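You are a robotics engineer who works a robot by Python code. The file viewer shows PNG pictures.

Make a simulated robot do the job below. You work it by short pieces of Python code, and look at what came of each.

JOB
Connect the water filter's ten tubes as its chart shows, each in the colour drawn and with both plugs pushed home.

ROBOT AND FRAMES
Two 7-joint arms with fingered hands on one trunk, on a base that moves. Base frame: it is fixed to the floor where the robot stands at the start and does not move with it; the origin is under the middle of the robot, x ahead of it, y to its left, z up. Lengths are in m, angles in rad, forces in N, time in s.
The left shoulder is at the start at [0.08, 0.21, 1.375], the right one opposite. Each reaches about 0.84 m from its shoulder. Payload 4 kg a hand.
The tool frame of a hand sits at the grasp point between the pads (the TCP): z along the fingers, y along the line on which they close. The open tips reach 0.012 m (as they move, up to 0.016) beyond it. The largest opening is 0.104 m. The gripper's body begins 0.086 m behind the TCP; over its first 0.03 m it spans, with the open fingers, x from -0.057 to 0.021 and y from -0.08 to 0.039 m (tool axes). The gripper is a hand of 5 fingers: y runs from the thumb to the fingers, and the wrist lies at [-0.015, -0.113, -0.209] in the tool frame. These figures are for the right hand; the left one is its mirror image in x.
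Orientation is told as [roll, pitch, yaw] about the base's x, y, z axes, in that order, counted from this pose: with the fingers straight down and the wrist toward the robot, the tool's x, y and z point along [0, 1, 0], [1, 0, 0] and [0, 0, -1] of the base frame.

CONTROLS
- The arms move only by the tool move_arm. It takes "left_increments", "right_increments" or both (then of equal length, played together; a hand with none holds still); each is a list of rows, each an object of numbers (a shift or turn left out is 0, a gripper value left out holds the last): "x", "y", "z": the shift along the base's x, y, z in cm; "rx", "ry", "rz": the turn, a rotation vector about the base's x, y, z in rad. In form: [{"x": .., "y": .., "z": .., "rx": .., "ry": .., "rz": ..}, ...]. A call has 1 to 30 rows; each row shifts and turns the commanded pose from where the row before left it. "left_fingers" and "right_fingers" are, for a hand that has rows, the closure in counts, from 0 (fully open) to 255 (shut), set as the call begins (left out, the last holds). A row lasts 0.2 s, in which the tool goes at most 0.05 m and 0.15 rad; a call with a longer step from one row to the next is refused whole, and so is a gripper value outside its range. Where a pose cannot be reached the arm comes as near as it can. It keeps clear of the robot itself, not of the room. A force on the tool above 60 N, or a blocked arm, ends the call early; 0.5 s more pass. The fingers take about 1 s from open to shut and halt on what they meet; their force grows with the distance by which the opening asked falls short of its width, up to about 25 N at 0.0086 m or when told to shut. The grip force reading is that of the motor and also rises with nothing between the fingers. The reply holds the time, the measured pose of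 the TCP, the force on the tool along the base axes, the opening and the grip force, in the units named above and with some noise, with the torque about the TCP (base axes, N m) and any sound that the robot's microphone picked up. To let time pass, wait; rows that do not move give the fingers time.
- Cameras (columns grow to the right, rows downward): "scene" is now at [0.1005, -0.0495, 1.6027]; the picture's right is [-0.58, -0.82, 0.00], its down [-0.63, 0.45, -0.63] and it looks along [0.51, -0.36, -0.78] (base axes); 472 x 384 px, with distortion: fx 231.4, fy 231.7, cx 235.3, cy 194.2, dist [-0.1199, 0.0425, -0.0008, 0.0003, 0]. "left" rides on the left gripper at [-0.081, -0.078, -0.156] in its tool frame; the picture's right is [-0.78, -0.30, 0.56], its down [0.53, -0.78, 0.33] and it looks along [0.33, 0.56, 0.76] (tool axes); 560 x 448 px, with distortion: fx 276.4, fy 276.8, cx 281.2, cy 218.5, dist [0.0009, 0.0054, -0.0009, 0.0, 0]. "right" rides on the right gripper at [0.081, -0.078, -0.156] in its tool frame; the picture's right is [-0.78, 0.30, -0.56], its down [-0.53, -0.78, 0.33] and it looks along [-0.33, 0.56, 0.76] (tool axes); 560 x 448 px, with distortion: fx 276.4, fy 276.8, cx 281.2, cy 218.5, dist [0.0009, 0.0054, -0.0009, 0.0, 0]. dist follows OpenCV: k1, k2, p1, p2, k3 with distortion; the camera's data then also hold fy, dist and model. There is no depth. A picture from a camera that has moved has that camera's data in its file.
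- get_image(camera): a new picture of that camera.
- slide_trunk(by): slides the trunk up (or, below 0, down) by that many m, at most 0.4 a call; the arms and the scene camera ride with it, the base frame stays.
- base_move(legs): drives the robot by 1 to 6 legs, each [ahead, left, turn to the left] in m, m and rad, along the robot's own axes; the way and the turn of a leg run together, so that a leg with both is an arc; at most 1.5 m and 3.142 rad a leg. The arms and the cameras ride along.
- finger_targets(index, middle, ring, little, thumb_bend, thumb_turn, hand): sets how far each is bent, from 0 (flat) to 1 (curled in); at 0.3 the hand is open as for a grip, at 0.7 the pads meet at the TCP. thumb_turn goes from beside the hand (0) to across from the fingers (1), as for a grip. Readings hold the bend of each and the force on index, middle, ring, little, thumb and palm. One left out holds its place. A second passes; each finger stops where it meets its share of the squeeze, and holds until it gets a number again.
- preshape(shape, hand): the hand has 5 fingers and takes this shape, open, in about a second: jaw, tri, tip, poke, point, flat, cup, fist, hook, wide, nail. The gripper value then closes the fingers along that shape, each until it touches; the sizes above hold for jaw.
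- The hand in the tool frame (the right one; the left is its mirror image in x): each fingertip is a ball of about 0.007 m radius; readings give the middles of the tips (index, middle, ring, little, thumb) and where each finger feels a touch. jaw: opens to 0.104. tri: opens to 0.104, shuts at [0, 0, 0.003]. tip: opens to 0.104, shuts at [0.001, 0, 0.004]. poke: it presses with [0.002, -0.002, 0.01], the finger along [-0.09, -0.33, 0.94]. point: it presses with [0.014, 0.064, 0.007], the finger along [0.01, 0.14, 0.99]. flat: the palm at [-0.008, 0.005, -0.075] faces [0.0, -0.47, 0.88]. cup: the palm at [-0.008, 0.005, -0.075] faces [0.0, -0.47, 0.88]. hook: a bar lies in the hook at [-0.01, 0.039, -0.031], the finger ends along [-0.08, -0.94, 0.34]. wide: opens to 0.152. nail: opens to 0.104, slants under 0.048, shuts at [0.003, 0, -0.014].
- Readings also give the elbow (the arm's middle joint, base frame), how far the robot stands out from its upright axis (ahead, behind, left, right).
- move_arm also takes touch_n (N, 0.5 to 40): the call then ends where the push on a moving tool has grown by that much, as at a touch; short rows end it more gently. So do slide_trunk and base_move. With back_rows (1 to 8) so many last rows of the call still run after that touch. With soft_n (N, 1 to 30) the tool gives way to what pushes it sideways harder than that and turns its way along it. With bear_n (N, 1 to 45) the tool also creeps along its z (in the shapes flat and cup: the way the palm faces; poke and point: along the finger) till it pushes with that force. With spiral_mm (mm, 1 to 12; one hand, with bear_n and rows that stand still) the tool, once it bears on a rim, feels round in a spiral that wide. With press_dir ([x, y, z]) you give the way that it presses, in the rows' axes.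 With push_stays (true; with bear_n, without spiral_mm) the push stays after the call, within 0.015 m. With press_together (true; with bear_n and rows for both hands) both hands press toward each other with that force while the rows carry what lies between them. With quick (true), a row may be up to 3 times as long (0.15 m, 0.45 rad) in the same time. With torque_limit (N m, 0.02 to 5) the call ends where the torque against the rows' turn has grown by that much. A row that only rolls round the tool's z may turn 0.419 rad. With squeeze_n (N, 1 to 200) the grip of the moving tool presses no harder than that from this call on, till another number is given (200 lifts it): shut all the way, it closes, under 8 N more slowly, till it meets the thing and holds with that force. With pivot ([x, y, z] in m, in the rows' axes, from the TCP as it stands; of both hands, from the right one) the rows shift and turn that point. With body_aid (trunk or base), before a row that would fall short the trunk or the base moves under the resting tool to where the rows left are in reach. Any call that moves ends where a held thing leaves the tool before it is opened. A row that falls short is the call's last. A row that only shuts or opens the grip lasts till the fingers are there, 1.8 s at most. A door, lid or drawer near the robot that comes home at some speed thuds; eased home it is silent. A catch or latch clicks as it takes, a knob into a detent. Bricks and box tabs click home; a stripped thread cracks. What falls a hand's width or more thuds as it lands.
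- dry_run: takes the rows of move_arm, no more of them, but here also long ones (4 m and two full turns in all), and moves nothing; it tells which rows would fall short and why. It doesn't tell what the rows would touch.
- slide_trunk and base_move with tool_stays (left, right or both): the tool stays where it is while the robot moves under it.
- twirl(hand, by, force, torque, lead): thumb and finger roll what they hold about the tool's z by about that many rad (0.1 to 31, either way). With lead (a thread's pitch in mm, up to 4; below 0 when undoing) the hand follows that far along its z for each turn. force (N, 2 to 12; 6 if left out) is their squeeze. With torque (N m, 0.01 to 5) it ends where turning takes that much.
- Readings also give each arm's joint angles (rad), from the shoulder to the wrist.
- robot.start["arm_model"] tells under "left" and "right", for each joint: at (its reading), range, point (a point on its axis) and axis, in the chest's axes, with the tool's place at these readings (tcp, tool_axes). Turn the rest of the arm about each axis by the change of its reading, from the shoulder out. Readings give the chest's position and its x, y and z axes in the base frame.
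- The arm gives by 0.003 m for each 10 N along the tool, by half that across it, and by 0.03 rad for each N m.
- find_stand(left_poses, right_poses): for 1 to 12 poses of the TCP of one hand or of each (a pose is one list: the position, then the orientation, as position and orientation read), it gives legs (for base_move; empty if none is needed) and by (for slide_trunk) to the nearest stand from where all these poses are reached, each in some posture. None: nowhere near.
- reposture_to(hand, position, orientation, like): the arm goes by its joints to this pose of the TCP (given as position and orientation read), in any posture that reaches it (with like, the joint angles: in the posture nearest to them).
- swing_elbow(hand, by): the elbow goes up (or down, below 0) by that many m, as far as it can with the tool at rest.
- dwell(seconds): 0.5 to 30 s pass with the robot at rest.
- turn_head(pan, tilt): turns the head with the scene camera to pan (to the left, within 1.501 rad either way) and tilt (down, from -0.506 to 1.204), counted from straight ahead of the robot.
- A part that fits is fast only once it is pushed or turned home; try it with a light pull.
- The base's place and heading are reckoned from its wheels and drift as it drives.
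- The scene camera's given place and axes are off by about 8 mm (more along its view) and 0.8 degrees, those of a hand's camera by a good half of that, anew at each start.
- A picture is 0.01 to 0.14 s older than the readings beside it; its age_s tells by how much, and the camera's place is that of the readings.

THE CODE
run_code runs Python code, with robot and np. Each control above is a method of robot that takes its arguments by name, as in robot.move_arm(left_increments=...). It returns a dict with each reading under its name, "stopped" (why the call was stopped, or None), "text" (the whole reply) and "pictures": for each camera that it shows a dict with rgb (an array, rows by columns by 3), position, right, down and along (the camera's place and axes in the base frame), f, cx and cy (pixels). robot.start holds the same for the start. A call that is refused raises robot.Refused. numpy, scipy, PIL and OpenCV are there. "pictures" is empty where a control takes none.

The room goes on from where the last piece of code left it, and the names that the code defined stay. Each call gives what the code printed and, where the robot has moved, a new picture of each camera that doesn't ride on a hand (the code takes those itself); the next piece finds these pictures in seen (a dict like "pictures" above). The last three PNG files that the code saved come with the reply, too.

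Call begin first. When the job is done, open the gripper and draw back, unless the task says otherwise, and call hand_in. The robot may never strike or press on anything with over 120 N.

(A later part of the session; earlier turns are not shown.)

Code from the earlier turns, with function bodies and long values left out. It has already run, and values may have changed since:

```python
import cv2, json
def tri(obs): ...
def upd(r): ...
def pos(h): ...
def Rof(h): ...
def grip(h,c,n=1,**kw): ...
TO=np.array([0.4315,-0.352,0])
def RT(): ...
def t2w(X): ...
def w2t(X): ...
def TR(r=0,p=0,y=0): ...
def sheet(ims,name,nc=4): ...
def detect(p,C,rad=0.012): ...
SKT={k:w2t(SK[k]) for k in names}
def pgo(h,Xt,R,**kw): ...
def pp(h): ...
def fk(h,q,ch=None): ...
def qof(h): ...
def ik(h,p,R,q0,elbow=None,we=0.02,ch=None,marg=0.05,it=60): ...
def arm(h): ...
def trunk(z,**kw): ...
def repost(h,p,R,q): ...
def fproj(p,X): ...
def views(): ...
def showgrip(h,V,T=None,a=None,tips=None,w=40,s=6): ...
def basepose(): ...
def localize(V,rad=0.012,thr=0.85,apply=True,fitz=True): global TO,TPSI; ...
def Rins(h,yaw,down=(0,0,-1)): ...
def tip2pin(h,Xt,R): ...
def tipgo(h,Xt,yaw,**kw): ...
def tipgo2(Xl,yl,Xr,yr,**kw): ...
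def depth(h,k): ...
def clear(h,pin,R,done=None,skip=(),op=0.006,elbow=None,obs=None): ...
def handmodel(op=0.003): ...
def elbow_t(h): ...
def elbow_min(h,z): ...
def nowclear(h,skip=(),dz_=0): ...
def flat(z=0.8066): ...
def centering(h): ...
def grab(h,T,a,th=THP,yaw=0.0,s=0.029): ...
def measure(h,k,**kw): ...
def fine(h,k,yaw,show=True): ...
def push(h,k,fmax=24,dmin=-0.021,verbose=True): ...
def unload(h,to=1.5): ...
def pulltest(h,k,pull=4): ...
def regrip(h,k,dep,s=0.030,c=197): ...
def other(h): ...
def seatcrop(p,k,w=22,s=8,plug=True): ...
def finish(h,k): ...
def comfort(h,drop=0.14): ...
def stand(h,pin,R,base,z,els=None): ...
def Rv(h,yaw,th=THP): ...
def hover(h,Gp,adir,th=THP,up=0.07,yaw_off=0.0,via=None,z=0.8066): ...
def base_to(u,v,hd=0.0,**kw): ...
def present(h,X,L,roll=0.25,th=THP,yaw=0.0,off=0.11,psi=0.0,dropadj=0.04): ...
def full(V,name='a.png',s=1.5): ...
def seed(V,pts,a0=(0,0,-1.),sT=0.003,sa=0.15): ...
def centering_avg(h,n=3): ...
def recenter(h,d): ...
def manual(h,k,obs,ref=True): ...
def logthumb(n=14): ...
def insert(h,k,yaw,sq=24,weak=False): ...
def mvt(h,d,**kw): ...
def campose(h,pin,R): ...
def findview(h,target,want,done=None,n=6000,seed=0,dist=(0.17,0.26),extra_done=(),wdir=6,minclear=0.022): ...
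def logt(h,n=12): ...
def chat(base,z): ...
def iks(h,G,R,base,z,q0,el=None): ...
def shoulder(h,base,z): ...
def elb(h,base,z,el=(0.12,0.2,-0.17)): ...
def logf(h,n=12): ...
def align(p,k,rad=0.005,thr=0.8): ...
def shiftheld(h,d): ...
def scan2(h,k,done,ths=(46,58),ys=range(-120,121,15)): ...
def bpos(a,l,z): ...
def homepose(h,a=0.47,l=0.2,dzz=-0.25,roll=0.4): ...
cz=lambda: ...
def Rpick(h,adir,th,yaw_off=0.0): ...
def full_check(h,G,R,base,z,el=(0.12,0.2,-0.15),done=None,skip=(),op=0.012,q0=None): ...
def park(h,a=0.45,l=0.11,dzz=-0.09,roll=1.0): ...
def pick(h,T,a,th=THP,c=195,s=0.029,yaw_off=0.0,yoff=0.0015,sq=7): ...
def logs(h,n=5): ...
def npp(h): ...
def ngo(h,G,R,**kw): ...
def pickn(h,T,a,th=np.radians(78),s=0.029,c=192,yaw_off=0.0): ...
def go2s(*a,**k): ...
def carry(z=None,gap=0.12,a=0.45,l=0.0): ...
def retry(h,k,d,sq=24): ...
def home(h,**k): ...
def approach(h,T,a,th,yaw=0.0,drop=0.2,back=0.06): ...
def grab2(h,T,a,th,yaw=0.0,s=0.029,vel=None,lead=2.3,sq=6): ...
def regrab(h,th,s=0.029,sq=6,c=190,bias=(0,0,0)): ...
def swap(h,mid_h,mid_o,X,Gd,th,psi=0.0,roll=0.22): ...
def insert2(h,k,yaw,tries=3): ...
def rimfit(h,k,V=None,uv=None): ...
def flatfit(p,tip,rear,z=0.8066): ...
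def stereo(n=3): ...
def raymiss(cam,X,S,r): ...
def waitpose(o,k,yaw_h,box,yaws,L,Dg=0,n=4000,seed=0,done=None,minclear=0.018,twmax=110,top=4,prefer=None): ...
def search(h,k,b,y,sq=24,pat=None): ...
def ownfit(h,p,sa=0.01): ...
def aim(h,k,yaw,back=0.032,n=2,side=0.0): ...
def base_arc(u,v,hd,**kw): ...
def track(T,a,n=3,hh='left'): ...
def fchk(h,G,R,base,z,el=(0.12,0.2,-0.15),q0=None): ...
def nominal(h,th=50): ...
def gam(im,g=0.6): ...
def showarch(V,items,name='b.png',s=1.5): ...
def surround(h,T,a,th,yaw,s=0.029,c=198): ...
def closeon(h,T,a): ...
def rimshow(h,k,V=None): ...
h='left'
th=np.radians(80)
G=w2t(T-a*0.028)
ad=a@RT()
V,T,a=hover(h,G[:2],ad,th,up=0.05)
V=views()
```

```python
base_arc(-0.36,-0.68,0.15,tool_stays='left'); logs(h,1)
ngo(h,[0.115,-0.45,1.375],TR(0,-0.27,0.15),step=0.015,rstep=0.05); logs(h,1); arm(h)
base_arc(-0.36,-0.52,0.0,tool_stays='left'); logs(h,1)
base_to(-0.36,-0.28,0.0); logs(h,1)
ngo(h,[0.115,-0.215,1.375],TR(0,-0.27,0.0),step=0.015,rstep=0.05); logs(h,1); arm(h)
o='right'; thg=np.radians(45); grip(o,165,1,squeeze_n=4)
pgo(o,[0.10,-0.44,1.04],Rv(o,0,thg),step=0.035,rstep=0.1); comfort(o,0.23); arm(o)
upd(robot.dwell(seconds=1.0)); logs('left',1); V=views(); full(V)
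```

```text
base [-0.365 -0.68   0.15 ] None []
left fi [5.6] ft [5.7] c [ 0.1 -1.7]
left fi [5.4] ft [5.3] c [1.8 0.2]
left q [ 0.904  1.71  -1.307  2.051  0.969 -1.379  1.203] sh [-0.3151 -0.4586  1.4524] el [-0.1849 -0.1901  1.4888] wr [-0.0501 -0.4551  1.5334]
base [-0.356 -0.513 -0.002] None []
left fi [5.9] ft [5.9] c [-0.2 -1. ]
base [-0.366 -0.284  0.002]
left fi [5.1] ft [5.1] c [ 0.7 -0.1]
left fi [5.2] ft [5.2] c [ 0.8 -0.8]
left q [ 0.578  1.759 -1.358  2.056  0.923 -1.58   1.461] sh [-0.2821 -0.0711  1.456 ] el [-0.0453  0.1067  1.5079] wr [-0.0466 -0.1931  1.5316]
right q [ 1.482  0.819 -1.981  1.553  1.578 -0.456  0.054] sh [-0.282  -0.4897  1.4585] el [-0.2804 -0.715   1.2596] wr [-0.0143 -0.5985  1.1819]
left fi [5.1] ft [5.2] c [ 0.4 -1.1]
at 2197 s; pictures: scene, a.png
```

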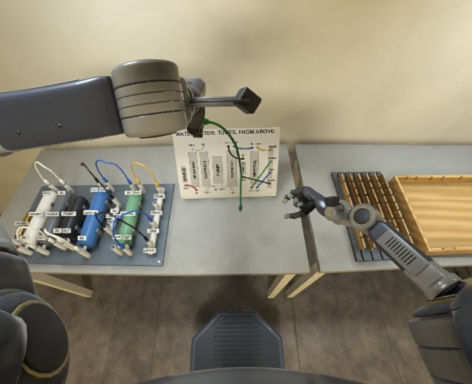

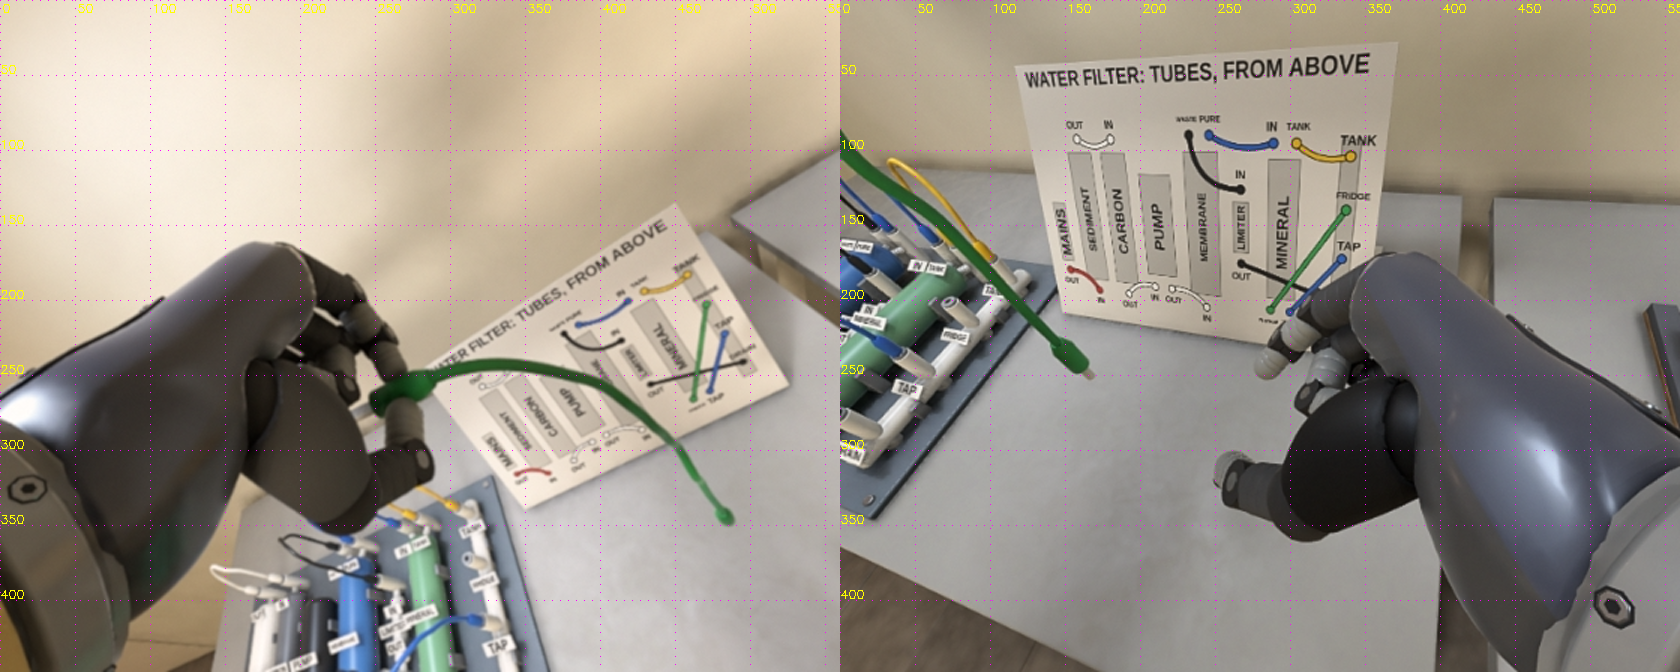

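```python
T,a=seed(V,{0:(483,343),1:(153,237)})
V,T,a=approach(o,T,a,thg,drop=0.24); V,T,a,vel=track(T,a,3); logs('left',1)
b,yy,Tn,an=surround('right',T,a,thg,0.0,c=192)
```

```text
[ 0.1261 -0.2972  1.0054] [0.0009 0.0009]
refine [ 0.1274 -0.2962  0.9773] [ 0.0595  0.0304 -0.9978] [np.float64(0.57), np.float64(0.63), np.float64(0.5)]
right q [ 1.22   0.682 -1.901  1.466  1.175 -0.365  0.431] sh [-0.282  -0.4896  1.4586] el [-0.2332 -0.6784  1.2298] wr [ 0.0102 -0.5166  1.1593]
refine [ 0.1278 -0.2977  0.9765] [ 0.0655  0.0189 -0.9977] [np.float64(0.58), np.float64(0.62), np.float64(0.51)]
refine [ 0.1277 -0.2978  0.9765] [ 0.064   0.019  -0.9978] [np.float64(0.57), np.float64(0.63), np.float64(0.52)]
refine [ 0.1277 -0.2977  0.9765] [ 0.0627  0.0183 -0.9979] [np.float64(0.57), np.float64(0.62), np.float64(0.52)]
refine [ 0.1277 -0.2977  0.9764] [ 0.0628  0.0193 -0.9978] [np.float64(0.56), np.float64(0.62), np.float64(0.52)]
t [2200.6 2200.9 2201.2] vel mm/s [-0.    0.09 -0.24]
left fi [5.1] ft [5.2] c [0.3 1.2]
refine [ 0.1285 -0.2975  0.9765] [ 0.07    0.022  -0.9973] [np.float64(0.57), np.float64(0.63), np.float64(0.53)]
b,y,z [1.1 2.2 1.5]
at 2205 s; pictures: scene, a.png
```

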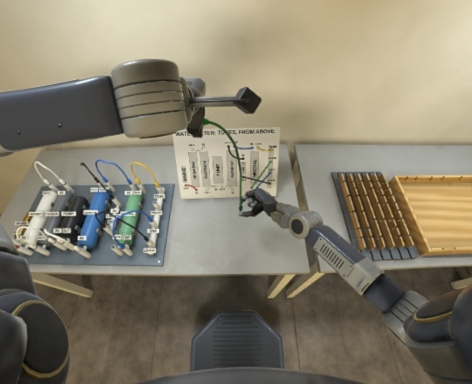

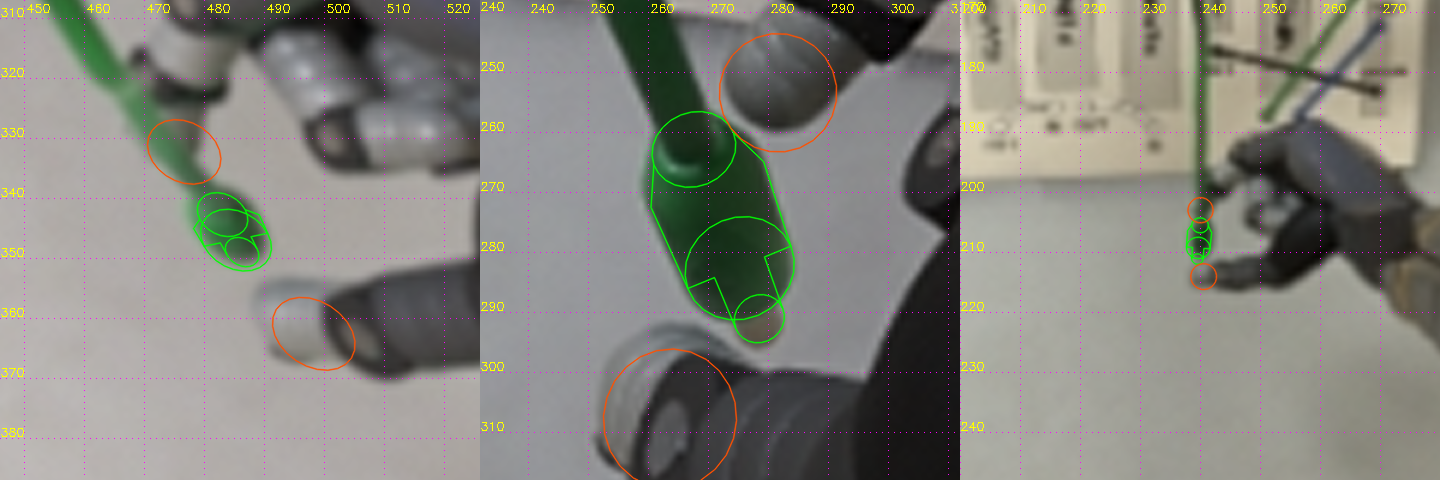

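```python
mvt('right',yy*0.003+b*0.0008+[0,0,0.0012]); closeon('right',Tn,an)
```

```text
right fi [7.4 7.3 7.4 7.4 7.5] ft [7.4 7.4 7.5 7.5 7.4] c [0.  0.3]
left fi [5.6] ft [5.7] c [-0.6 -0.8]
right pp [ 0.1285 -0.2975  1.0056] F [-0.5, 0.4, -0.6] gap 0.0032 gf 6.3 ff [7.4, 0.0, 0.0, 0.0, 7.4, 0.0] tips [0.0011, 0.0104, 0.0056] [0.0001, -0.0123, 0.0028] [('right_touch', [[0.0005, 0.006, 0.0047], None, None, None, [0.0, -0.0066, 0.0042]])]
at 2210 s; pictures: scene, a.png
```

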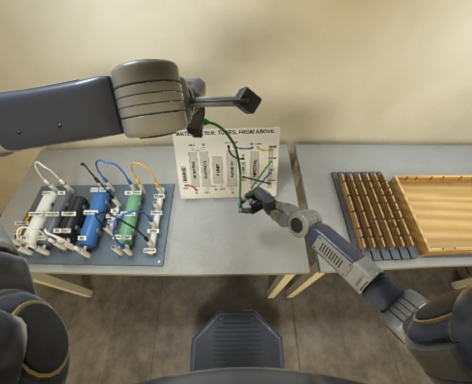

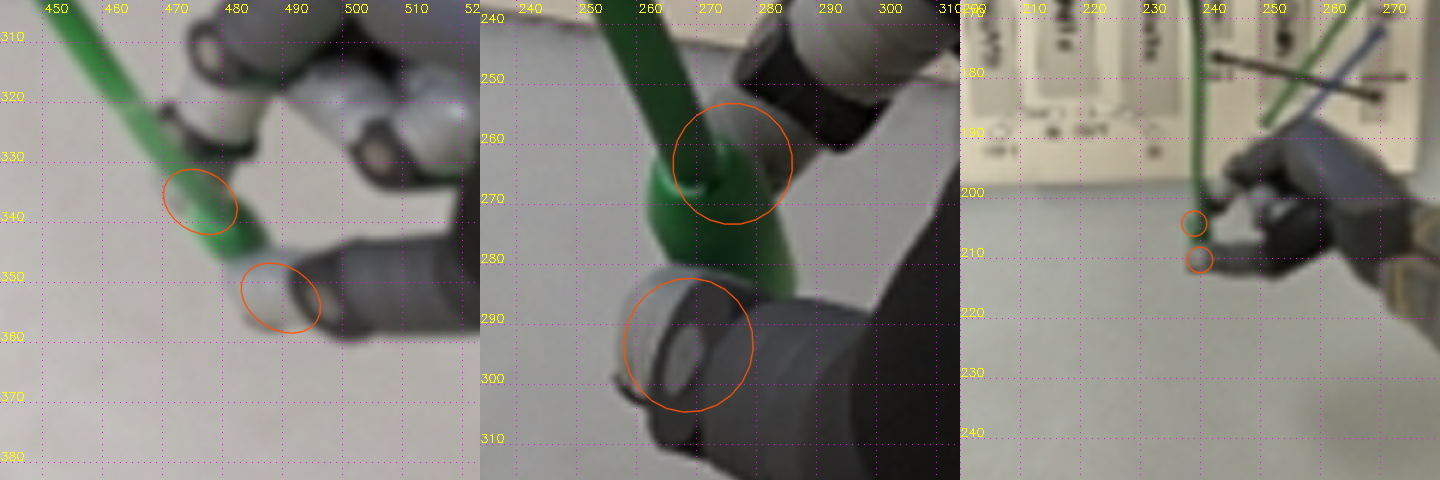

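```python
V=swap('right',[0.12,-0.39,1.19],[0.12,-0.12,1.27],[0.125,-0.36,1.355],[0.125,-0.225,1.05],thg,roll=0.33); full(V)
```

```text
right q [ 0.321  1.824 -1.398  1.714  1.131 -1.847  1.176] sh [-0.2841 -0.4897  1.4587] el [-0.0138 -0.6001  1.5304] wr [ 0.008  -0.3021  1.5633]
left q [ 1.147  0.78  -1.93   1.576  0.897 -0.358  0.853] sh [-0.2841 -0.0697  1.4582] el [-0.2124  0.1345  1.2495] wr [ 0.0064 -0.0631  1.1908]
right fi [7.2 7.2] ft [7.1 7.2] c [-0.3 -0.1]
right fi [7.1 7. ] ft [7.2 7.2] c [ 0.4 -0.4]
left q [ 1.117  1.08  -2.176  1.471 -0.848  0.073  2.88 ] sh [-0.2805 -0.0682  1.457 ] el [-0.177   0.1813  1.3251] wr [0.0135 0.0082 1.1696]
at 2229 s; pictures: scene, a.png
```

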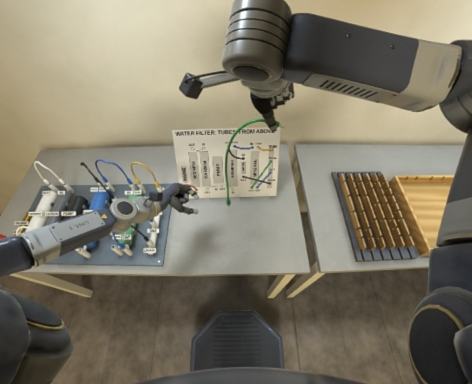

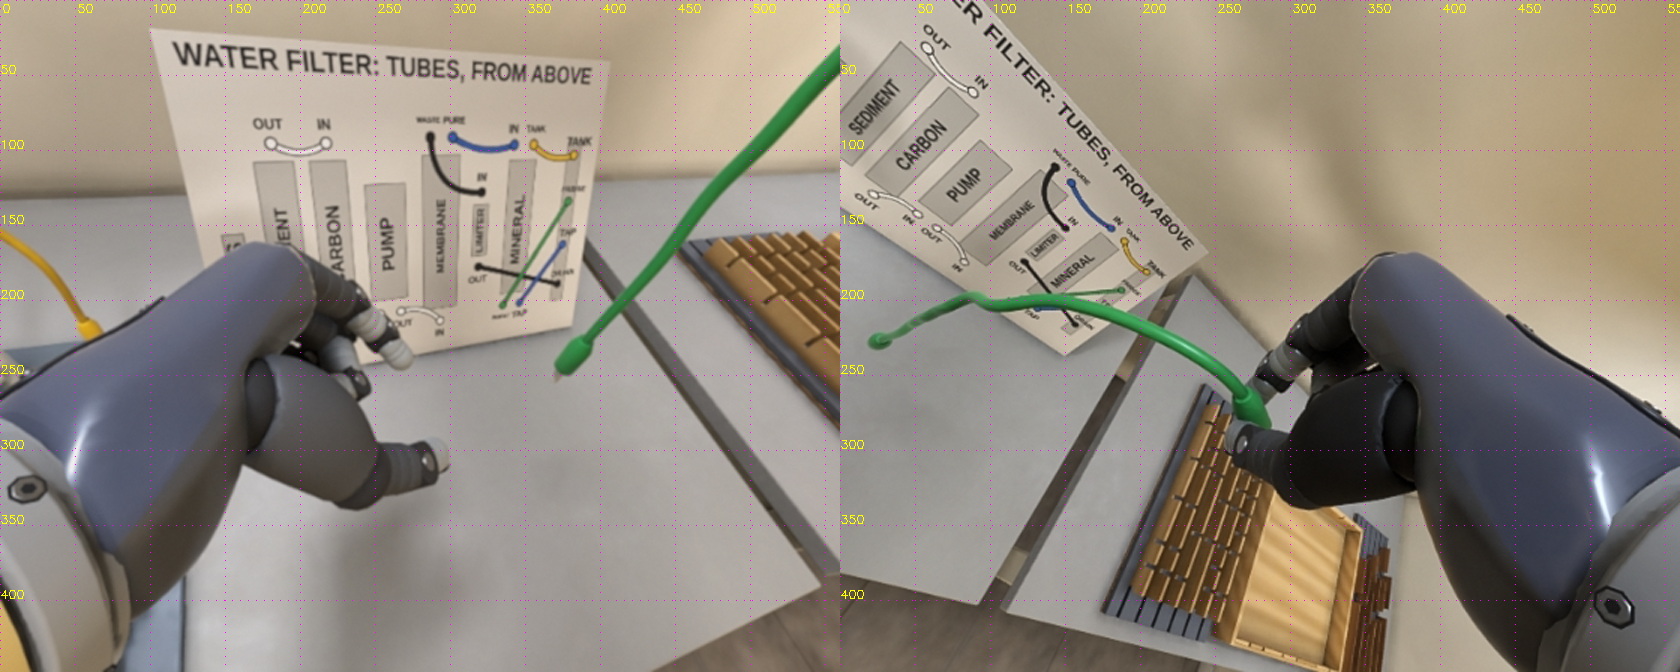

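```python
h='left'; T,a=seed(V,{0:(383,237),1:(26,227)})
q1,e,pts=ik(h,pos(h),Rof(h),[1.39,0.75,-1.9,1.57,1.33,-0.485,0.283],t2w([-0.25,0.13,1.22])); print(np.round(q1,2),e,w2t(pts[3]))
dv=[]
for t_ in np.linspace(0,1,11):
    p_,R_,pts_,_=fk(h,np.array(qof(h))*(1-t_)+q1*t_); dv.append(np.round(w2t(p_)-w2t(pos(h)),3))
print(np.array(dv))
```

```text
[ 0.1403 -0.2589  1.0208] [0.0003 0.0003]
refine [ 0.1425 -0.2605  0.9921] [ 0.0658 -0.064  -0.9958] [np.float64(0.55), np.float64(0.58), np.float64(0.57)]
[ 1.34  0.69 -1.84  1.47  1.38 -0.49  0.17] 1.2275433949461597e-09 [-0.2555  0.1257  1.2286]
[[-0.001  0.002  0.001]
 [ 0.017  0.006  0.009]
 [ 0.032  0.014  0.013]
 [ 0.043  0.025  0.013]
 [ 0.048  0.036  0.007]
 [ 0.047  0.043 -0.001]
 [ 0.041  0.046 -0.009]
 [ 0.032  0.042 -0.015]
 [ 0.021  0.032 -0.017]
 [ 0.009  0.017 -0.012]
 [-0.     0.    -0.   ]]
at 2229 s; pictures: a.png
```

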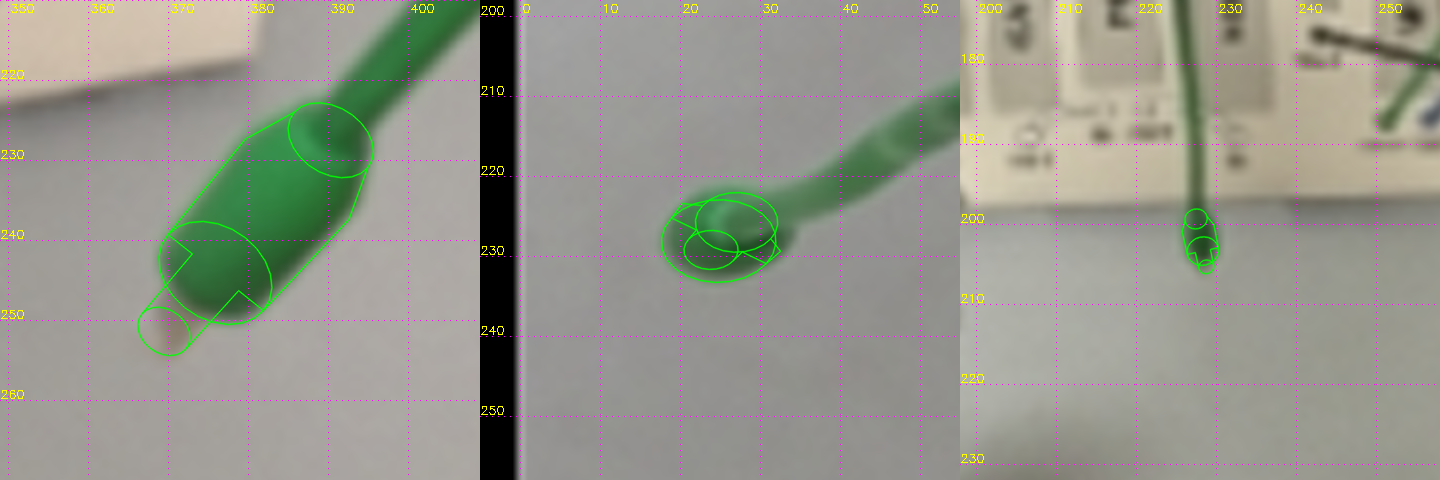

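```python
repost(h,pos(h),Rof(h),q1); arm(h); logs('right',1)
thl=np.radians(44); Dg=-0.1
V,T,a=approach('left',T,a,thl,yaw=Dg,drop=0.24); V,T,a,vel=track(T,a,2,'right'); logs('right',1)
b,yy,Tn,an=surround('left',T,a,thl,Dg,s=0.031); arm(h)
```

```text
left q [ 1.367  0.649 -1.812  1.471  1.365 -0.529  0.141] sh [-0.2809 -0.0685  1.4573] el [-0.2625  0.1163  1.2209] wr [0.0129 0.0071 1.1695]
right fi [7.1] ft [7.1] c [ 1.3 -1.4]
left q [ 1.11   0.668 -1.676  1.386  1.37  -0.55   0.155] sh [-0.2808 -0.0685  1.4573] el [-0.2154  0.1078  1.2228] wr [ 0.0494 -0.0267  1.1755]
refine [ 0.1396 -0.2586  0.9902] [ 0.0915 -0.0951 -0.9913] [np.float64(0.56), np.float64(0.51), np.float64(0.56)]
refine [ 0.1396 -0.2586  0.99  ] [ 0.089  -0.0946 -0.9915] [np.float64(0.55), np.float64(0.5), np.float64(0.56)]
refine [ 0.1396 -0.2586  0.9896] [ 0.0898 -0.0944 -0.9915] [np.float64(0.56), np.float64(0.49), np.float64(0.56)]
t [2235.9 2236.2] vel mm/s [ 0.15 -0.3  -1.2 ]
right fi [7.6] ft [7.7] c [ 0.9 -0.1]
refine [ 0.1408 -0.2576  0.9904] [ 0.1127 -0.0661 -0.9914] [np.float64(0.49), np.float64(0.54), np.float64(0.51)]
b,y,z [-0.5 -0.8  3.8]
left q [ 1.079  0.504 -1.676  1.335  1.466 -0.414 -0.077] sh [-0.2819 -0.0695  1.4564] el [-0.2303  0.0688  1.1945] wr [ 0.0282 -0.0729  1.135 ]
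at 2240 s; pictures: scene, a.png
```

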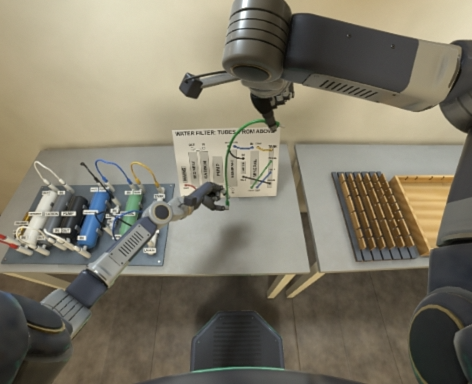

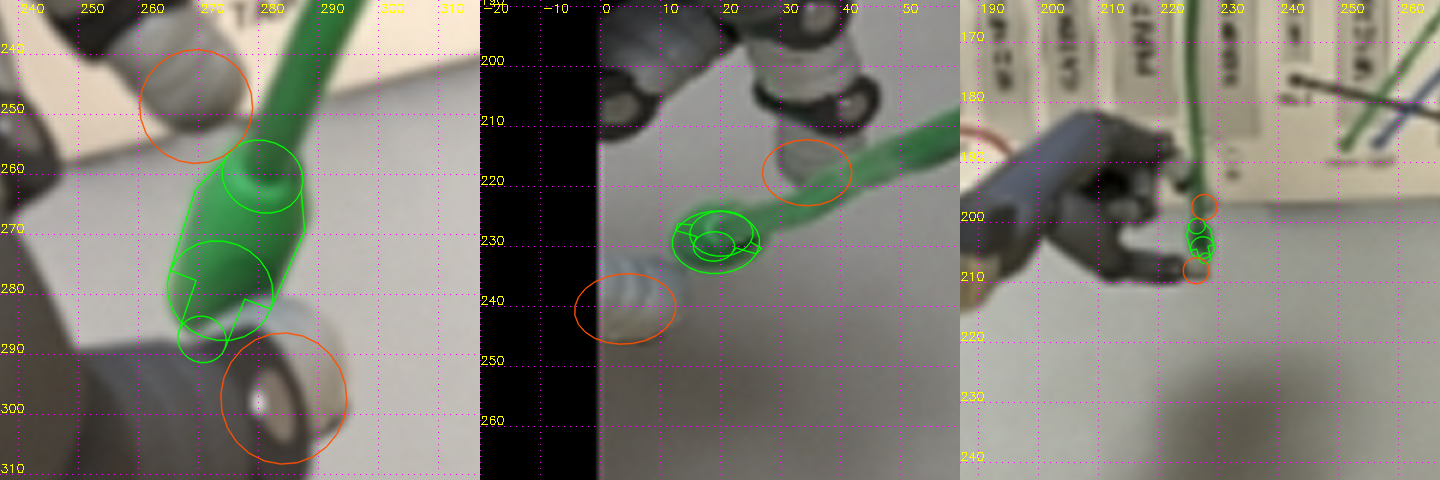

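```python
mvt('left',np.array([0,0,0.0012])-b*0.0002); closeon('left',Tn,an)
```

```text
left fi [5.  5.  5.1 5.  5. ] ft [5. 5. 5. 5. 5.] c [-0.3  0.1]
right fi [7.7] ft [7.7] c [1.3 0.8]
left pp [ 0.1396 -0.2553  1.0202] F [-0.2, 0.0, -0.5] gap 0.0095 gf 5.5 ff [5.0, 0.0, 0.1, 0.1, 5.0, 0.0] tips [-0.0006, 0.0095, 0.0034] [0.0001, -0.0127, 0.0031] [('left_touch', [[-0.0006, 0.0056, 0.0039], None, None, None, [-0.001, -0.0069, 0.0019]])]
at 2245 s; pictures: scene, a.png
```

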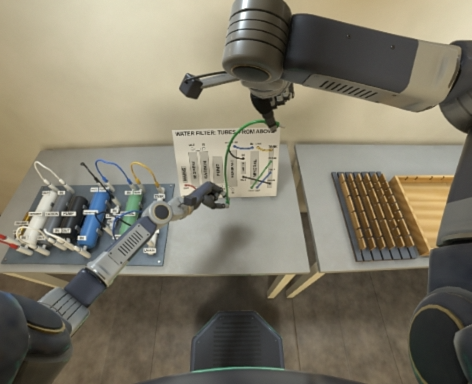

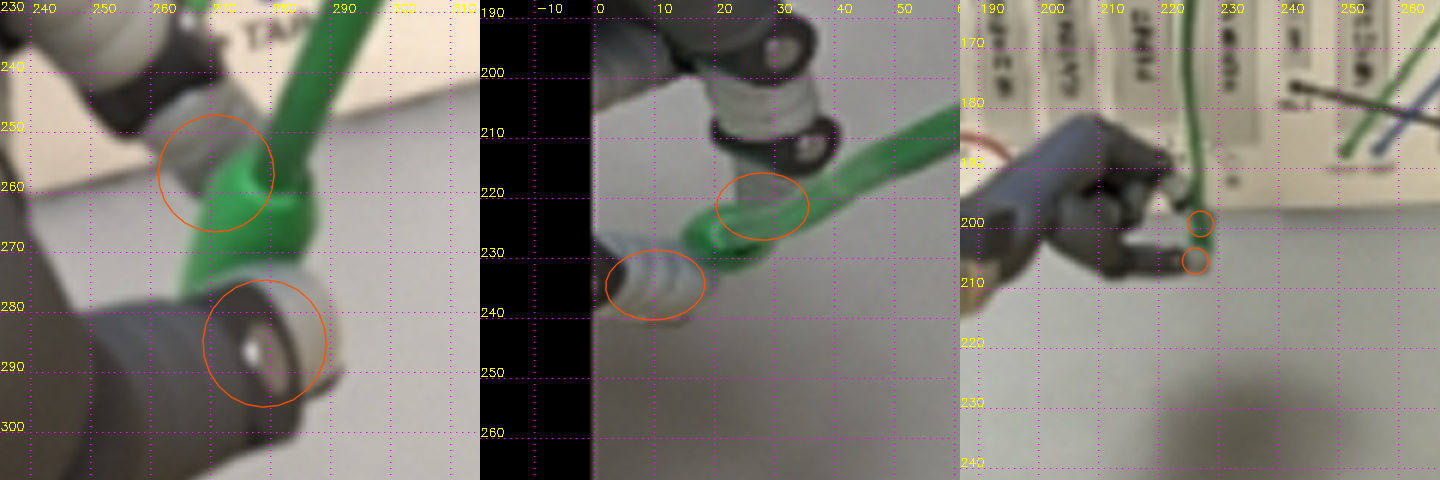

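```python
carry(1.14,gap=0.16,a=0.47); comfort('left',0.19); comfort('right',0.19); logs('left',2); logs('right',2); arm('left'); arm('right')
V=stereo()
for base,z in [((-0.36,0.05,0.25),1.26),((-0.35,0.0,0.35),1.26),((-0.34,0.1,0.1),1.26)]:
    for hh,kk,ys_ in [('left','minFR',(25,35,45)),('right','FRIDGE',(5,20))]:
        for y_ in ys_:
            R=Rins(hh,np.radians(y_)); print(y_,end=' '); full_check(hh,tip2pin(hh,SKT[kk]-[0,0,0.014],R),R,base,z,skip=[kk],op=0.003,el=(0.1,0.2,-0.2))
```

```text
left fi [5.1 5.1] ft [5.1 5. ] c [-0.7  0.5]
right fi [7.7 7.7] ft [7.7 7.7] c [ 0.9 -0. ]
left q [ 1.269  0.86  -1.721  1.916  0.99  -0.724  0.899] sh [-0.2823 -0.0689  1.4562] el [-0.233   0.1556  1.2625] wr [-0.0079 -0.0381  1.3099]
right q [ 1.257  0.948 -1.766  1.913  0.993 -0.651  0.935] sh [-0.2823 -0.4889  1.4566] el [-0.2251 -0.729   1.2849] wr [-0.0073 -0.5234  1.3109]
refine [ 0.1027 -0.2061  1.1414] [-0.0701 -0.0314 -0.997 ] [np.float64(0.5), np.float64(0.45)]
left tip [ 0.0201 -0.0014  0.0272] axis [ 0.6973 -0.0473  0.7152] theta 44.3 s_grip 0.0319 off [ 0.0012 -0.0021 -0.0013]
refine [ 0.1058 -0.3652  1.1417] [-0.0286 -0.0277 -0.9992] [np.float64(0.37), np.float64(0.45)]
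right tip [-0.0199 -0.0014  0.0218] axis [-0.7223 -0.0287  0.691 ] theta 46.3 s_grip 0.0268 off [ 0.0012 -0.0012  0.0012]
refine [ 0.1025 -0.2059  1.1411] [-0.0913 -0.0158 -0.9957] [np.float64(0.49), np.float64(0.47)]
left tip [ 0.0204 -0.0016  0.0273] axis [ 0.7076 -0.0684  0.7033] theta 45.2 s_grip 0.0322 off [ 0.0014 -0.0026 -0.0016]
refine [ 0.1059 -0.3649  1.142 ] [-0.0259 -0.0215 -0.9994] [np.float64(0.37), np.float64(0.44)]
right tip [-0.0196 -0.0012  0.0217] axis [-0.718  -0.026   0.6955] theta 45.9 s_grip 0.0264 off [ 0.0012 -0.0012  0.0011]
refine [ 0.1028 -0.2058  1.1409] [-0.0714 -0.0187 -0.9973] [np.float64(0.49), np.float64(0.47)]
left tip [ 0.0206 -0.0013  0.0274] axis [ 0.7063 -0.0485  0.7062] theta 45.0 s_grip 0.0324 off [ 0.0013 -0.0023 -0.0015]
refine [ 0.106  -0.3648  1.1419] [-0.0228 -0.0152 -0.9996] [np.float64(0.37), np.float64(0.45)]
right tip [-0.0195 -0.0011  0.0219] axis [-0.7137 -0.0229  0.7001] theta 45.6 s_grip 0.0265 off [ 0.0012 -0.0012  0.0011]
left (array([ 0.0204, -0.0014,  0.0273]), array([ 0.7038, -0.0547,  0.7083]))
right (array([-0.0197, -0.0012,  0.0218]), array([-0.718 , -0.0259,  0.6955]))
25 left [-0.36  0.05  0.25] 1.26 [ 1.15  0.83 -2.24  1.96 -0.25 -0.7   2.1 ] e0.000 m0.33 el [-0.31  0.51  1.07] wr [-0.13  0.27  1.03] (0.017, 'curl', 'arch pumpOUT')
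35 left [-0.36  0.05  0.25] 1.26 [ 1.07  0.78 -2.27  1.98 -0.4  -0.96  2.3 ] e0.000 m0.29 el [-0.29  0.5   1.06] wr [-0.15  0.23  1.03] (0.019, 'thumb', 'plug minTAP')
45 left [-0.36  0.05  0.25] 1.26 [ 0.95  0.71 -2.26  1.97 -0.47 -1.21  2.42] e0.000 m0.31 el [-0.27  0.48  1.04] wr [-0.16  0.2   1.03] (0.016, 'thumb', 'plug minTAP')
5 right [-0.36  0.05  0.25] 1.26 [ 1.14  0.84 -1.65  1.43  1.26 -0.46  0.53] e0.000 m0.73 el [-0.1  -0.32  1.06] wr [ 0.13 -0.13  1.03] (0.037, 'index', 'plug TANK')
20 right [-0.36  0.05  0.25] 1.26 [ 1.02  0.85 -1.46  1.22  1.71 -0.72 -0.07] e0.000 m0.85 el [-0.08 -0.3   1.06] wr [ 0.18 -0.15  1.03] (0.031, 'index', 'arch minTANK')
25 left [-0.35  0.    0.35] 1.26 [ 1.2   0.86 -2.18  1.92 -0.04 -0.53  1.85] e0.000 m0.38 el [-0.35  0.47  1.07] wr [-0.13  0.27  1.03] (0.017, 'curl', 'arch pumpOUT')
35 left [-0.35  0.    0.35] 1.26 [ 1.14  0.83 -2.24  1.96 -0.3  -0.77  2.18] e0.000 m0.32 el [-0.34  0.46  1.07] wr [-0.15  0.23  1.03] (0.019, 'thumb', 'plug minTAP')
45 left [-0.35  0.    0.35] 1.26 [ 1.05  0.77 -2.26  1.98 -0.42 -1.03  2.35] e0.000 m0.30 el [-0.32  0.45  1.06] wr [-0.16  0.2   1.03] (0.016, 'thumb', 'plug minTAP')
5 right [-0.35  0.    0.35] 1.26 [ 1.22  0.85 -1.75  1.53  0.95 -0.4   0.9 ] e0.000 m0.65 el [-0.07 -0.35  1.07] wr [ 0.13 -0.13  1.03] (0.037, 'index', 'plug TANK')
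20 right [-0.35  0.    0.35] 1.26 [ 1.12  0.84 -1.57  1.34  1.6  -0.61  0.1 ] e0.000 m0.74 el [-0.06 -0.33  1.06] wr [ 0.18 -0.15  1.03] (0.031, 'index', 'arch minTANK')
25 left [-0.34  0.1   0.1 ] 1.26 [ 1.16  0.85 -2.43  2.06 -0.49 -0.95  2.39] e0.000 m0.13 el [-0.22  0.55  1.08] wr [-0.13  0.27  1.03] (0.017, 'curl', 'arch pumpOUT')
35 left [-0.34  0.1   0.1 ] 1.26 [ 1.06  0.76 -2.43  2.05 -0.55 -1.23  2.49] e0.000 m0.13 el [-0.2   0.53  1.06] wr [-0.15  0.23  1.03] (0.019, 'thumb', 'plug minTAP')
45 left [-0.34  0.1   0.1 ] 1.26 [ 0.93  0.66 -2.38  2.02 -0.57 -1.47  2.56] e0.000 m0.19 el [-0.19  0.5   1.03] wr [-0.16  0.2   1.03] (0.016, 'thumb', 'plug minTAP')
5 right [-0.34  0.1   0.1 ] 1.26 [ 1.05  0.84 -1.61  1.39  1.42 -0.52  0.33] e0.000 m0.82 el [-0.12 -0.29  1.06] wr [ 0.13 -0.13  1.03] (0.037, 'index', 'plug TANK')
20 right [-0.34  0.1   0.1 ] 1.26 [ 0.9   0.85 -1.42  1.17  1.76 -0.79 -0.16] e0.000 m0.97 el [-0.09 -0.27  1.06] wr [ 0.18 -0.15  1.03] (0.031, 'index', 'arch minTANK')
at 2252 s; pictures: scene, a.png
```

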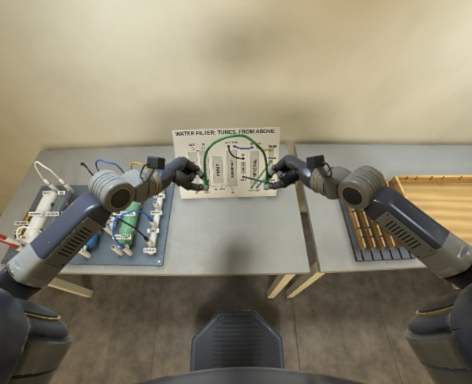

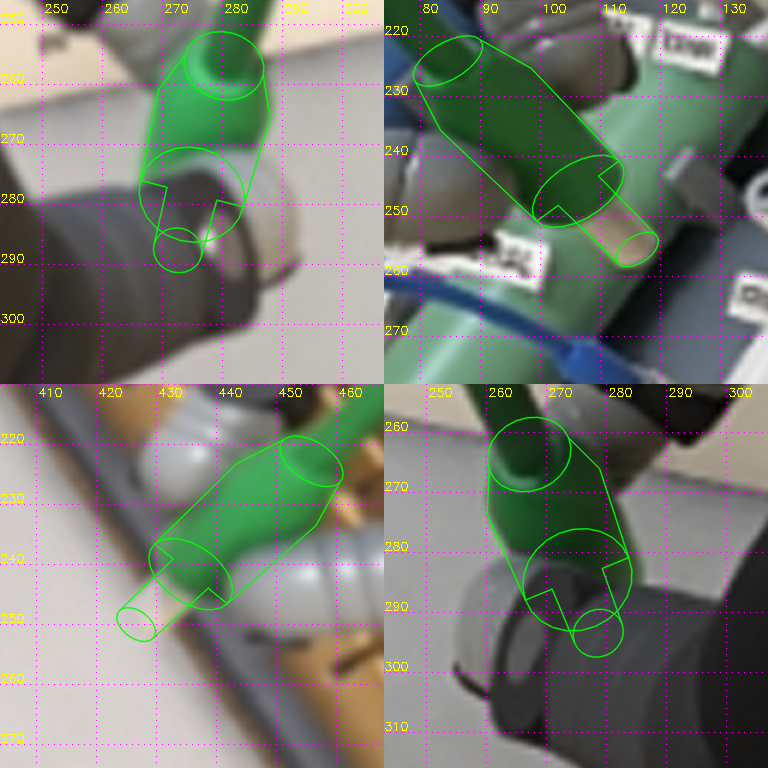

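```python
k='minFR'; yl=np.radians(33)
o_=waitpose('right',k,yl,[(0.12,0.27),(-0.03,0.1),(0.9,0.98)],(5,65),0.37,Dg=-6,n=9000,twmax=110,minclear=0.025,top=8,prefer=30)
base_arc(-0.36,0.03,0.28); logs('left',1); logs('right',1)
V=views(); localize(V,rad=0.022); print(basepose(),pp('left'),pp('right'))
def showsk(V,name='a.png'):
    ims=[]
    for p in V[:2]:
        im=cv2.resize(p['rgb'],None,fx=1.5,fy=1.5,interpolation=cv2.INTER_CUBIC)
        for kk in SKT:
            u=(fproj(p,t2w(SKT[kk])[None])[0]+.5)*1.5-.5
            if 0<u[0]<840 and 0<u[1]<672: cv2.drawMarker(im,(int(round(u[0])),int(round(u[1]))),(255,0,255),cv2.MARKER_CROSS,9,1)
        ims.append(im)
    sheet(ims,name,2)
showsk(V)
```

```text
[ 0.23  -0.023  0.902] 42 0.012 (0.039, 'curl', 'chart') -7 33 [ 50. 255.]
[ 0.231 -0.025  0.902] 43 0.012 (0.037, 'curl', 'chart') -6 33 [ 53. 250.]
[ 0.238 -0.01   0.932] 30 0.012 (0.057, 'curl', 'chart') -25 38 [ 31. 328.]
[ 0.231 -0.012  0.915] 37 0.012 (0.049, 'curl', 'chart') -16 36 [ 43. 288.]
[ 0.227 -0.018  0.906] 40 0.012 (0.045, 'curl', 'chart') -9 34 [ 51. 264.]
[ 0.23  -0.018  0.913] 38 0.012 (0.048, 'curl', 'chart') -13 35 [ 45. 278.]
[ 0.227 -0.01   0.908] 37 0.012 (0.049, 'curl', 'chart') -15 35 [ 42. 283.]
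[ 0.235 -0.013  0.939] 29 0.012 (0.064, 'curl', 'chart') -24 39 [ 37. 331.]
base [-0.359  0.035  0.281] None []
left fi [5.1] ft [5.1] c [0.6 1.3]
right fi [6.8] ft [6.8] c [-0.9  1.3]
loc n 3 d [-0.008   0.0051  0.0005  0.0075] med 0.72 max 1.52 TOz -0.0012
(np.float64(-0.35172335620030604), np.float64(0.035828041934569614), np.float64(0.27349896411767455)) [0.0817 0.2346 1.171 ] [0.126  0.0793 1.1691]
at 2256 s; pictures: scene, a.png
```

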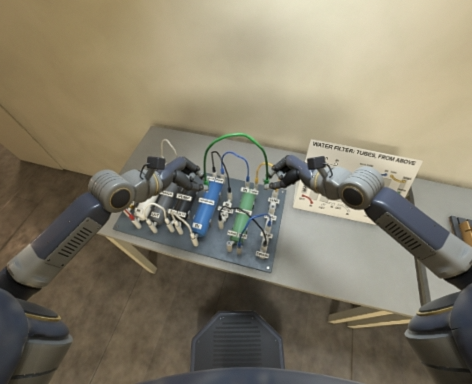

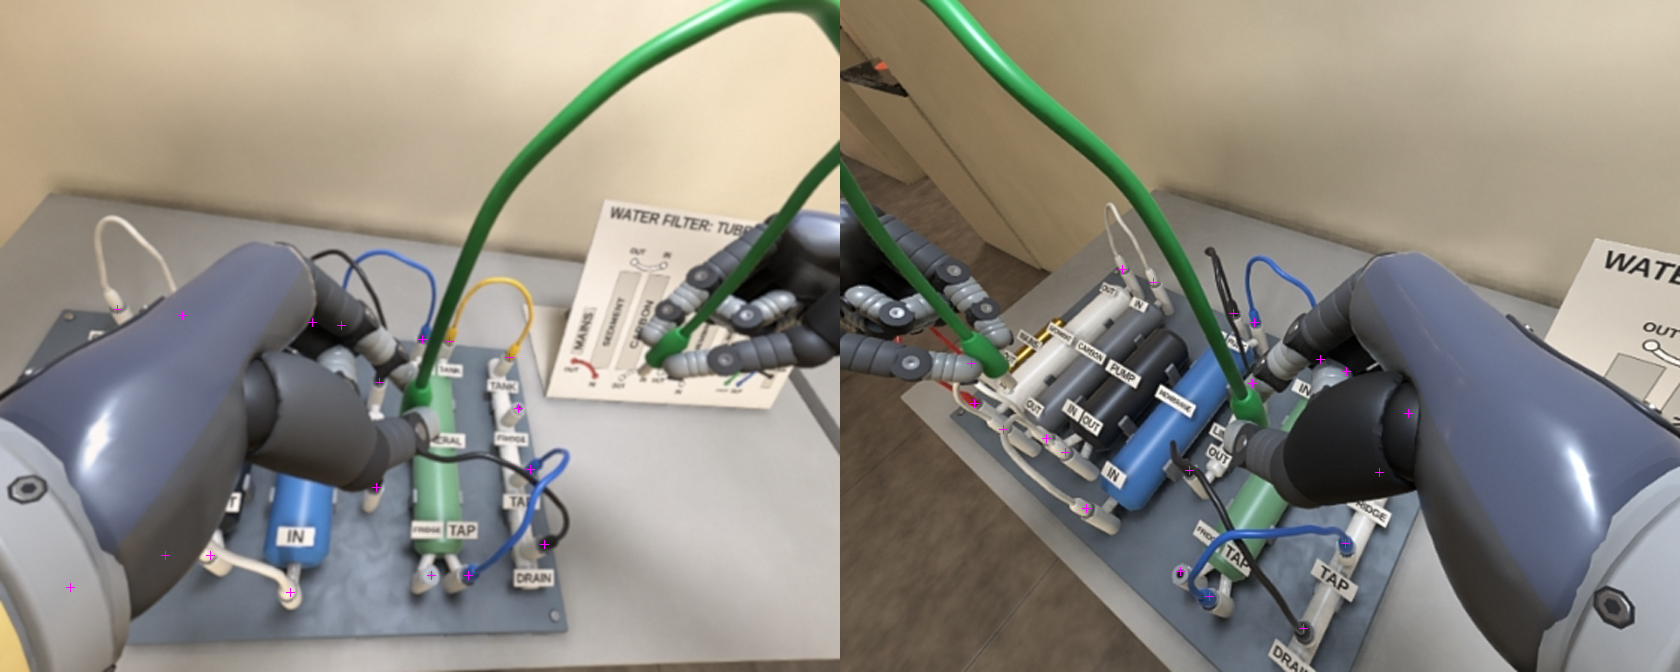

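```python
o_=waitpose('right',k,yl,[(0.15,0.24),(-0.03,0.08),(0.945,0.975)],(10,60),0.37,Dg=-6,n=6000,twmax=110,minclear=0.03,top=8,prefer=30)
W=o_[0][1]; yw=o_[0][2]
for dzz in (0.2,0.15,0.1,0.05,0.0,-0.025):
    R=Rins('left',yl); Rr=Rins('right',yw)
    print(dzz,clear('left',tip2pin('left',SKT[k]+[0,0,0.012+dzz],R),R,skip=[k],op=0.003),clear('right',tip2pin('right',W+[0,0,max(dzz,0)],Rr),Rr,op=0.003))
```

```text
[ 0.226 -0.008  0.949] 30 0.012 (0.07, 'index', 'arch minTANK') -22 41 [ 57. 327.]
[ 0.235 -0.005  0.949] 31 0.013 (0.062, 'index', 'arch minTANK') -25 40 [ 51. 331.]
[ 0.228 -0.009  0.95 ] 34 0.012 (0.069, 'index', 'arch minTANK') -18 40 [ 65. 311.]
[ 0.233 -0.001  0.952] 30 0.013 (0.062, 'index', 'arch minTANK') -27 41 [ 53. 338.]
[ 0.222 -0.007  0.962] 31 0.012 (0.076, 'index', 'arch minTANK') -21 42 [ 71. 326.]
[ 0.225 -0.012  0.947] 38 0.012 (0.068, 'curl', 'chart') -12 39 [ 76. 291.]
[ 0.223 -0.011  0.967] 34 0.012 (0.078, 'index', 'arch minTANK') -17 42 [ 79. 314.]
[ 0.229 -0.012  0.957] 36 0.012 (0.072, 'curl', 'chart') -16 41 [ 73. 305.]
0.2 (0.105, 'index', 'arch limOUT') (0.176, 'curl', 'chart')
0.15 (0.065, 'index', 'arch limOUT') (0.146, 'index', 'arch minTANK')
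0.1 (0.044, 'index', 'arch limOUT') (0.113, 'index', 'arch minTANK')
0.05 (0.031, 'thumb', 'arch minTAP') (0.086, 'index', 'arch minTANK')
0.0 (0.023, 'thumb', 'arch minTAP') (0.07, 'index', 'arch minTANK')
-0.025 (0.02, 'thumb', 'plug minTAP') (0.07, 'index', 'arch minTANK')
at 2256 s; pictures: none, as the robot has not moved
```

```python
W=np.array([0.22,-0.005,0.958]); yw=np.radians(33)
tipgo2(SKT[k]+[-0.004,0.002,0.228],yl,W+[0,0,0.2],yw,step=0.02,rstep=0.07); logs('left',1); logs('right',1); arm('left'); arm('right')
V=views(); localize(V,rad=0.008)
trunk(cz()-0.13); logs('left',1); logs('right',1); print(nowclear('left',skip=[k]),nowclear('right'))
V=views(); localize(V,rad=0.008); showsk(V); print(depth('left',k))
```

```text
left fi [4.9] ft [5.] c [-0.7  2.7]
right fi [7.2] ft [7.] c [-0.1 -0.6]
left q [ 1.691  0.485 -2.368  2.142 -0.106 -0.845  1.503] sh [-0.326   0.2609  1.4568] el [-0.3966  0.3966  1.198 ] wr [-0.1508  0.2419  1.2759]
right q [ 1.103  1.087 -1.456  1.325  1.944 -0.974 -0.12 ] sh [-0.2145 -0.1441  1.457 ] el [-0.0515 -0.3534  1.3154] wr [ 0.2087 -0.2028  1.3204]
too few 2
left fi [5.3] ft [5.3] c [-1.5  0.7]
right fi [7.] ft [7.] c [-0.3  0.9]
(0.045, 'index', 'arch limOUT') (0.1, 'index', 'arch minTANK')
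too few 2
[-0.003   0.0022  0.0982]
at 2264 s; pictures: scene, a.png
```

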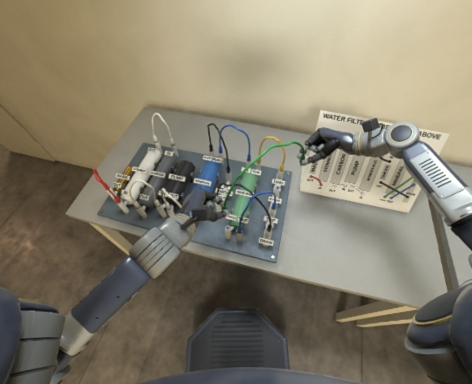

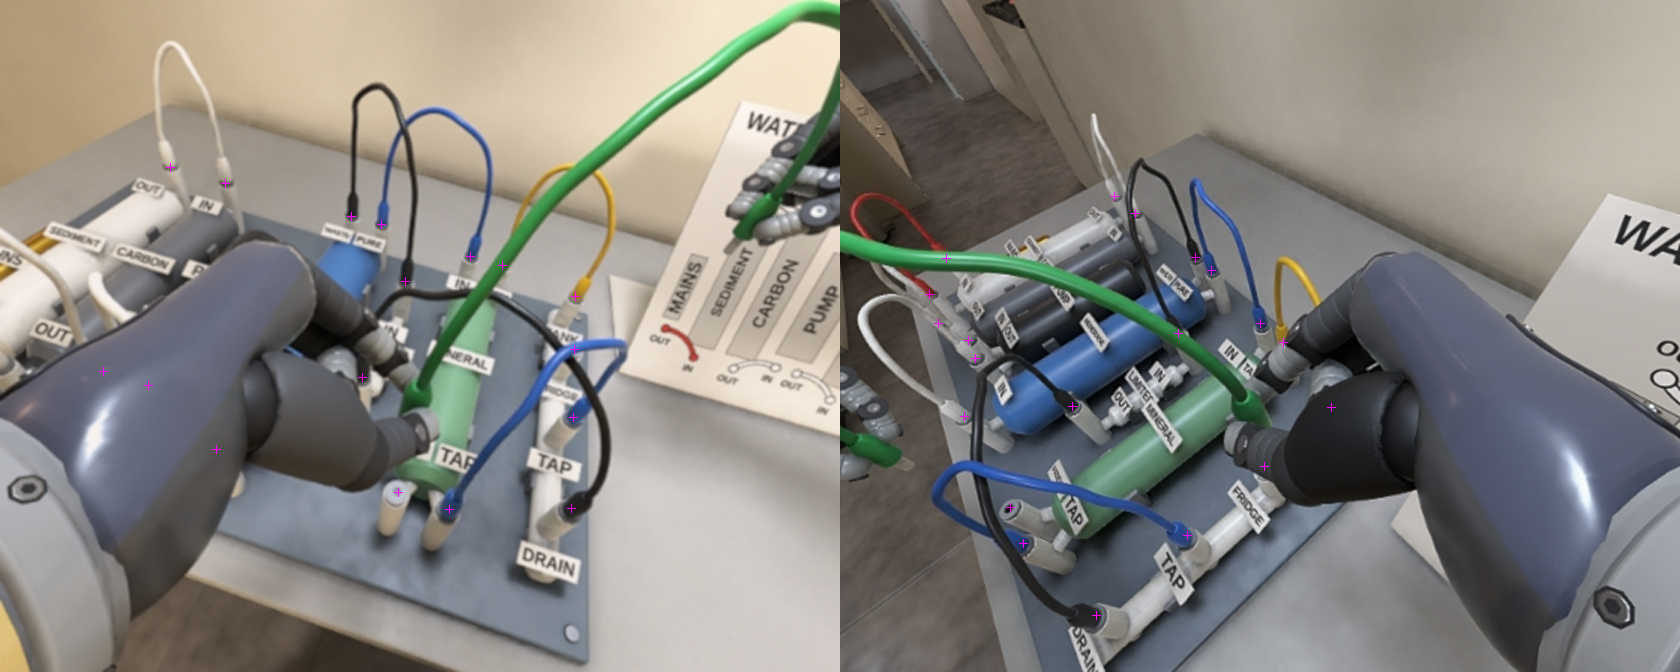

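```python
def fixon(V,k,rad=0.008):
    global TO
    ob=[(p,d[0]) for p in V[:2] for d in [detect(p,t2w(SKT[k]),rad)] if d and d[1]>0.8]
    if len(ob)==2:
        X,e=tri(ob); d=X-t2w(SKT[k]); print('fix',np.round(d@RT()*1000,1),np.round(e,4)); 
        if np.abs(d).max()<0.007: TO=TO+d*[1,1,0.5]
    else: print('fix: seen',len(ob))
fixon(V,k)
trunk(cz()-0.068); logs('left',1); logs('right',1); h='left'; print(depth(h,k))
tipgo(h,SKT[k]+[0,0,0.016],yl,step=0.008,rstep=0.04); arm('left')
V=measure(h,k,sT=0.003,sa=0.1,n=600); logs(h,1); full(V,'b.png')
```

```text
fix [-0.7  0.7  0.6] [0.0009 0.0009]
left fi [5.3] ft [5.3] c [-1.3  1. ]
right fi [7.] ft [6.9] c [-1.7  0.2]
[-0.002   0.0013  0.0294]
left q [ 1.637  0.515 -2.363  2.101 -0.15  -0.808  1.587] sh [-0.3273  0.2602  1.2574] el [-0.3931  0.4067  1.0032] wr [-0.1501  0.24    1.0631]
 align left none
 align right ['minFR'] [ 0.9 -0.2 -0.7]
refine [0.042  0.17   0.8994] [-0.0014  0.0032 -1.    ] [np.float64(0.44), np.float64(0.37)]
left tip [ 0.0212 -0.0018  0.0248] axis [ 0.7075 -0.0544  0.7046] theta 45.1 s_grip 0.0312 off [ 0.0001 -0.0018 -0.0003]
offset [-2.5  1.2 16.7]
left fi [5.4] ft [5.4] c [-0.9  0.7]
at 2267 s; pictures: scene, a.png, b.png
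```

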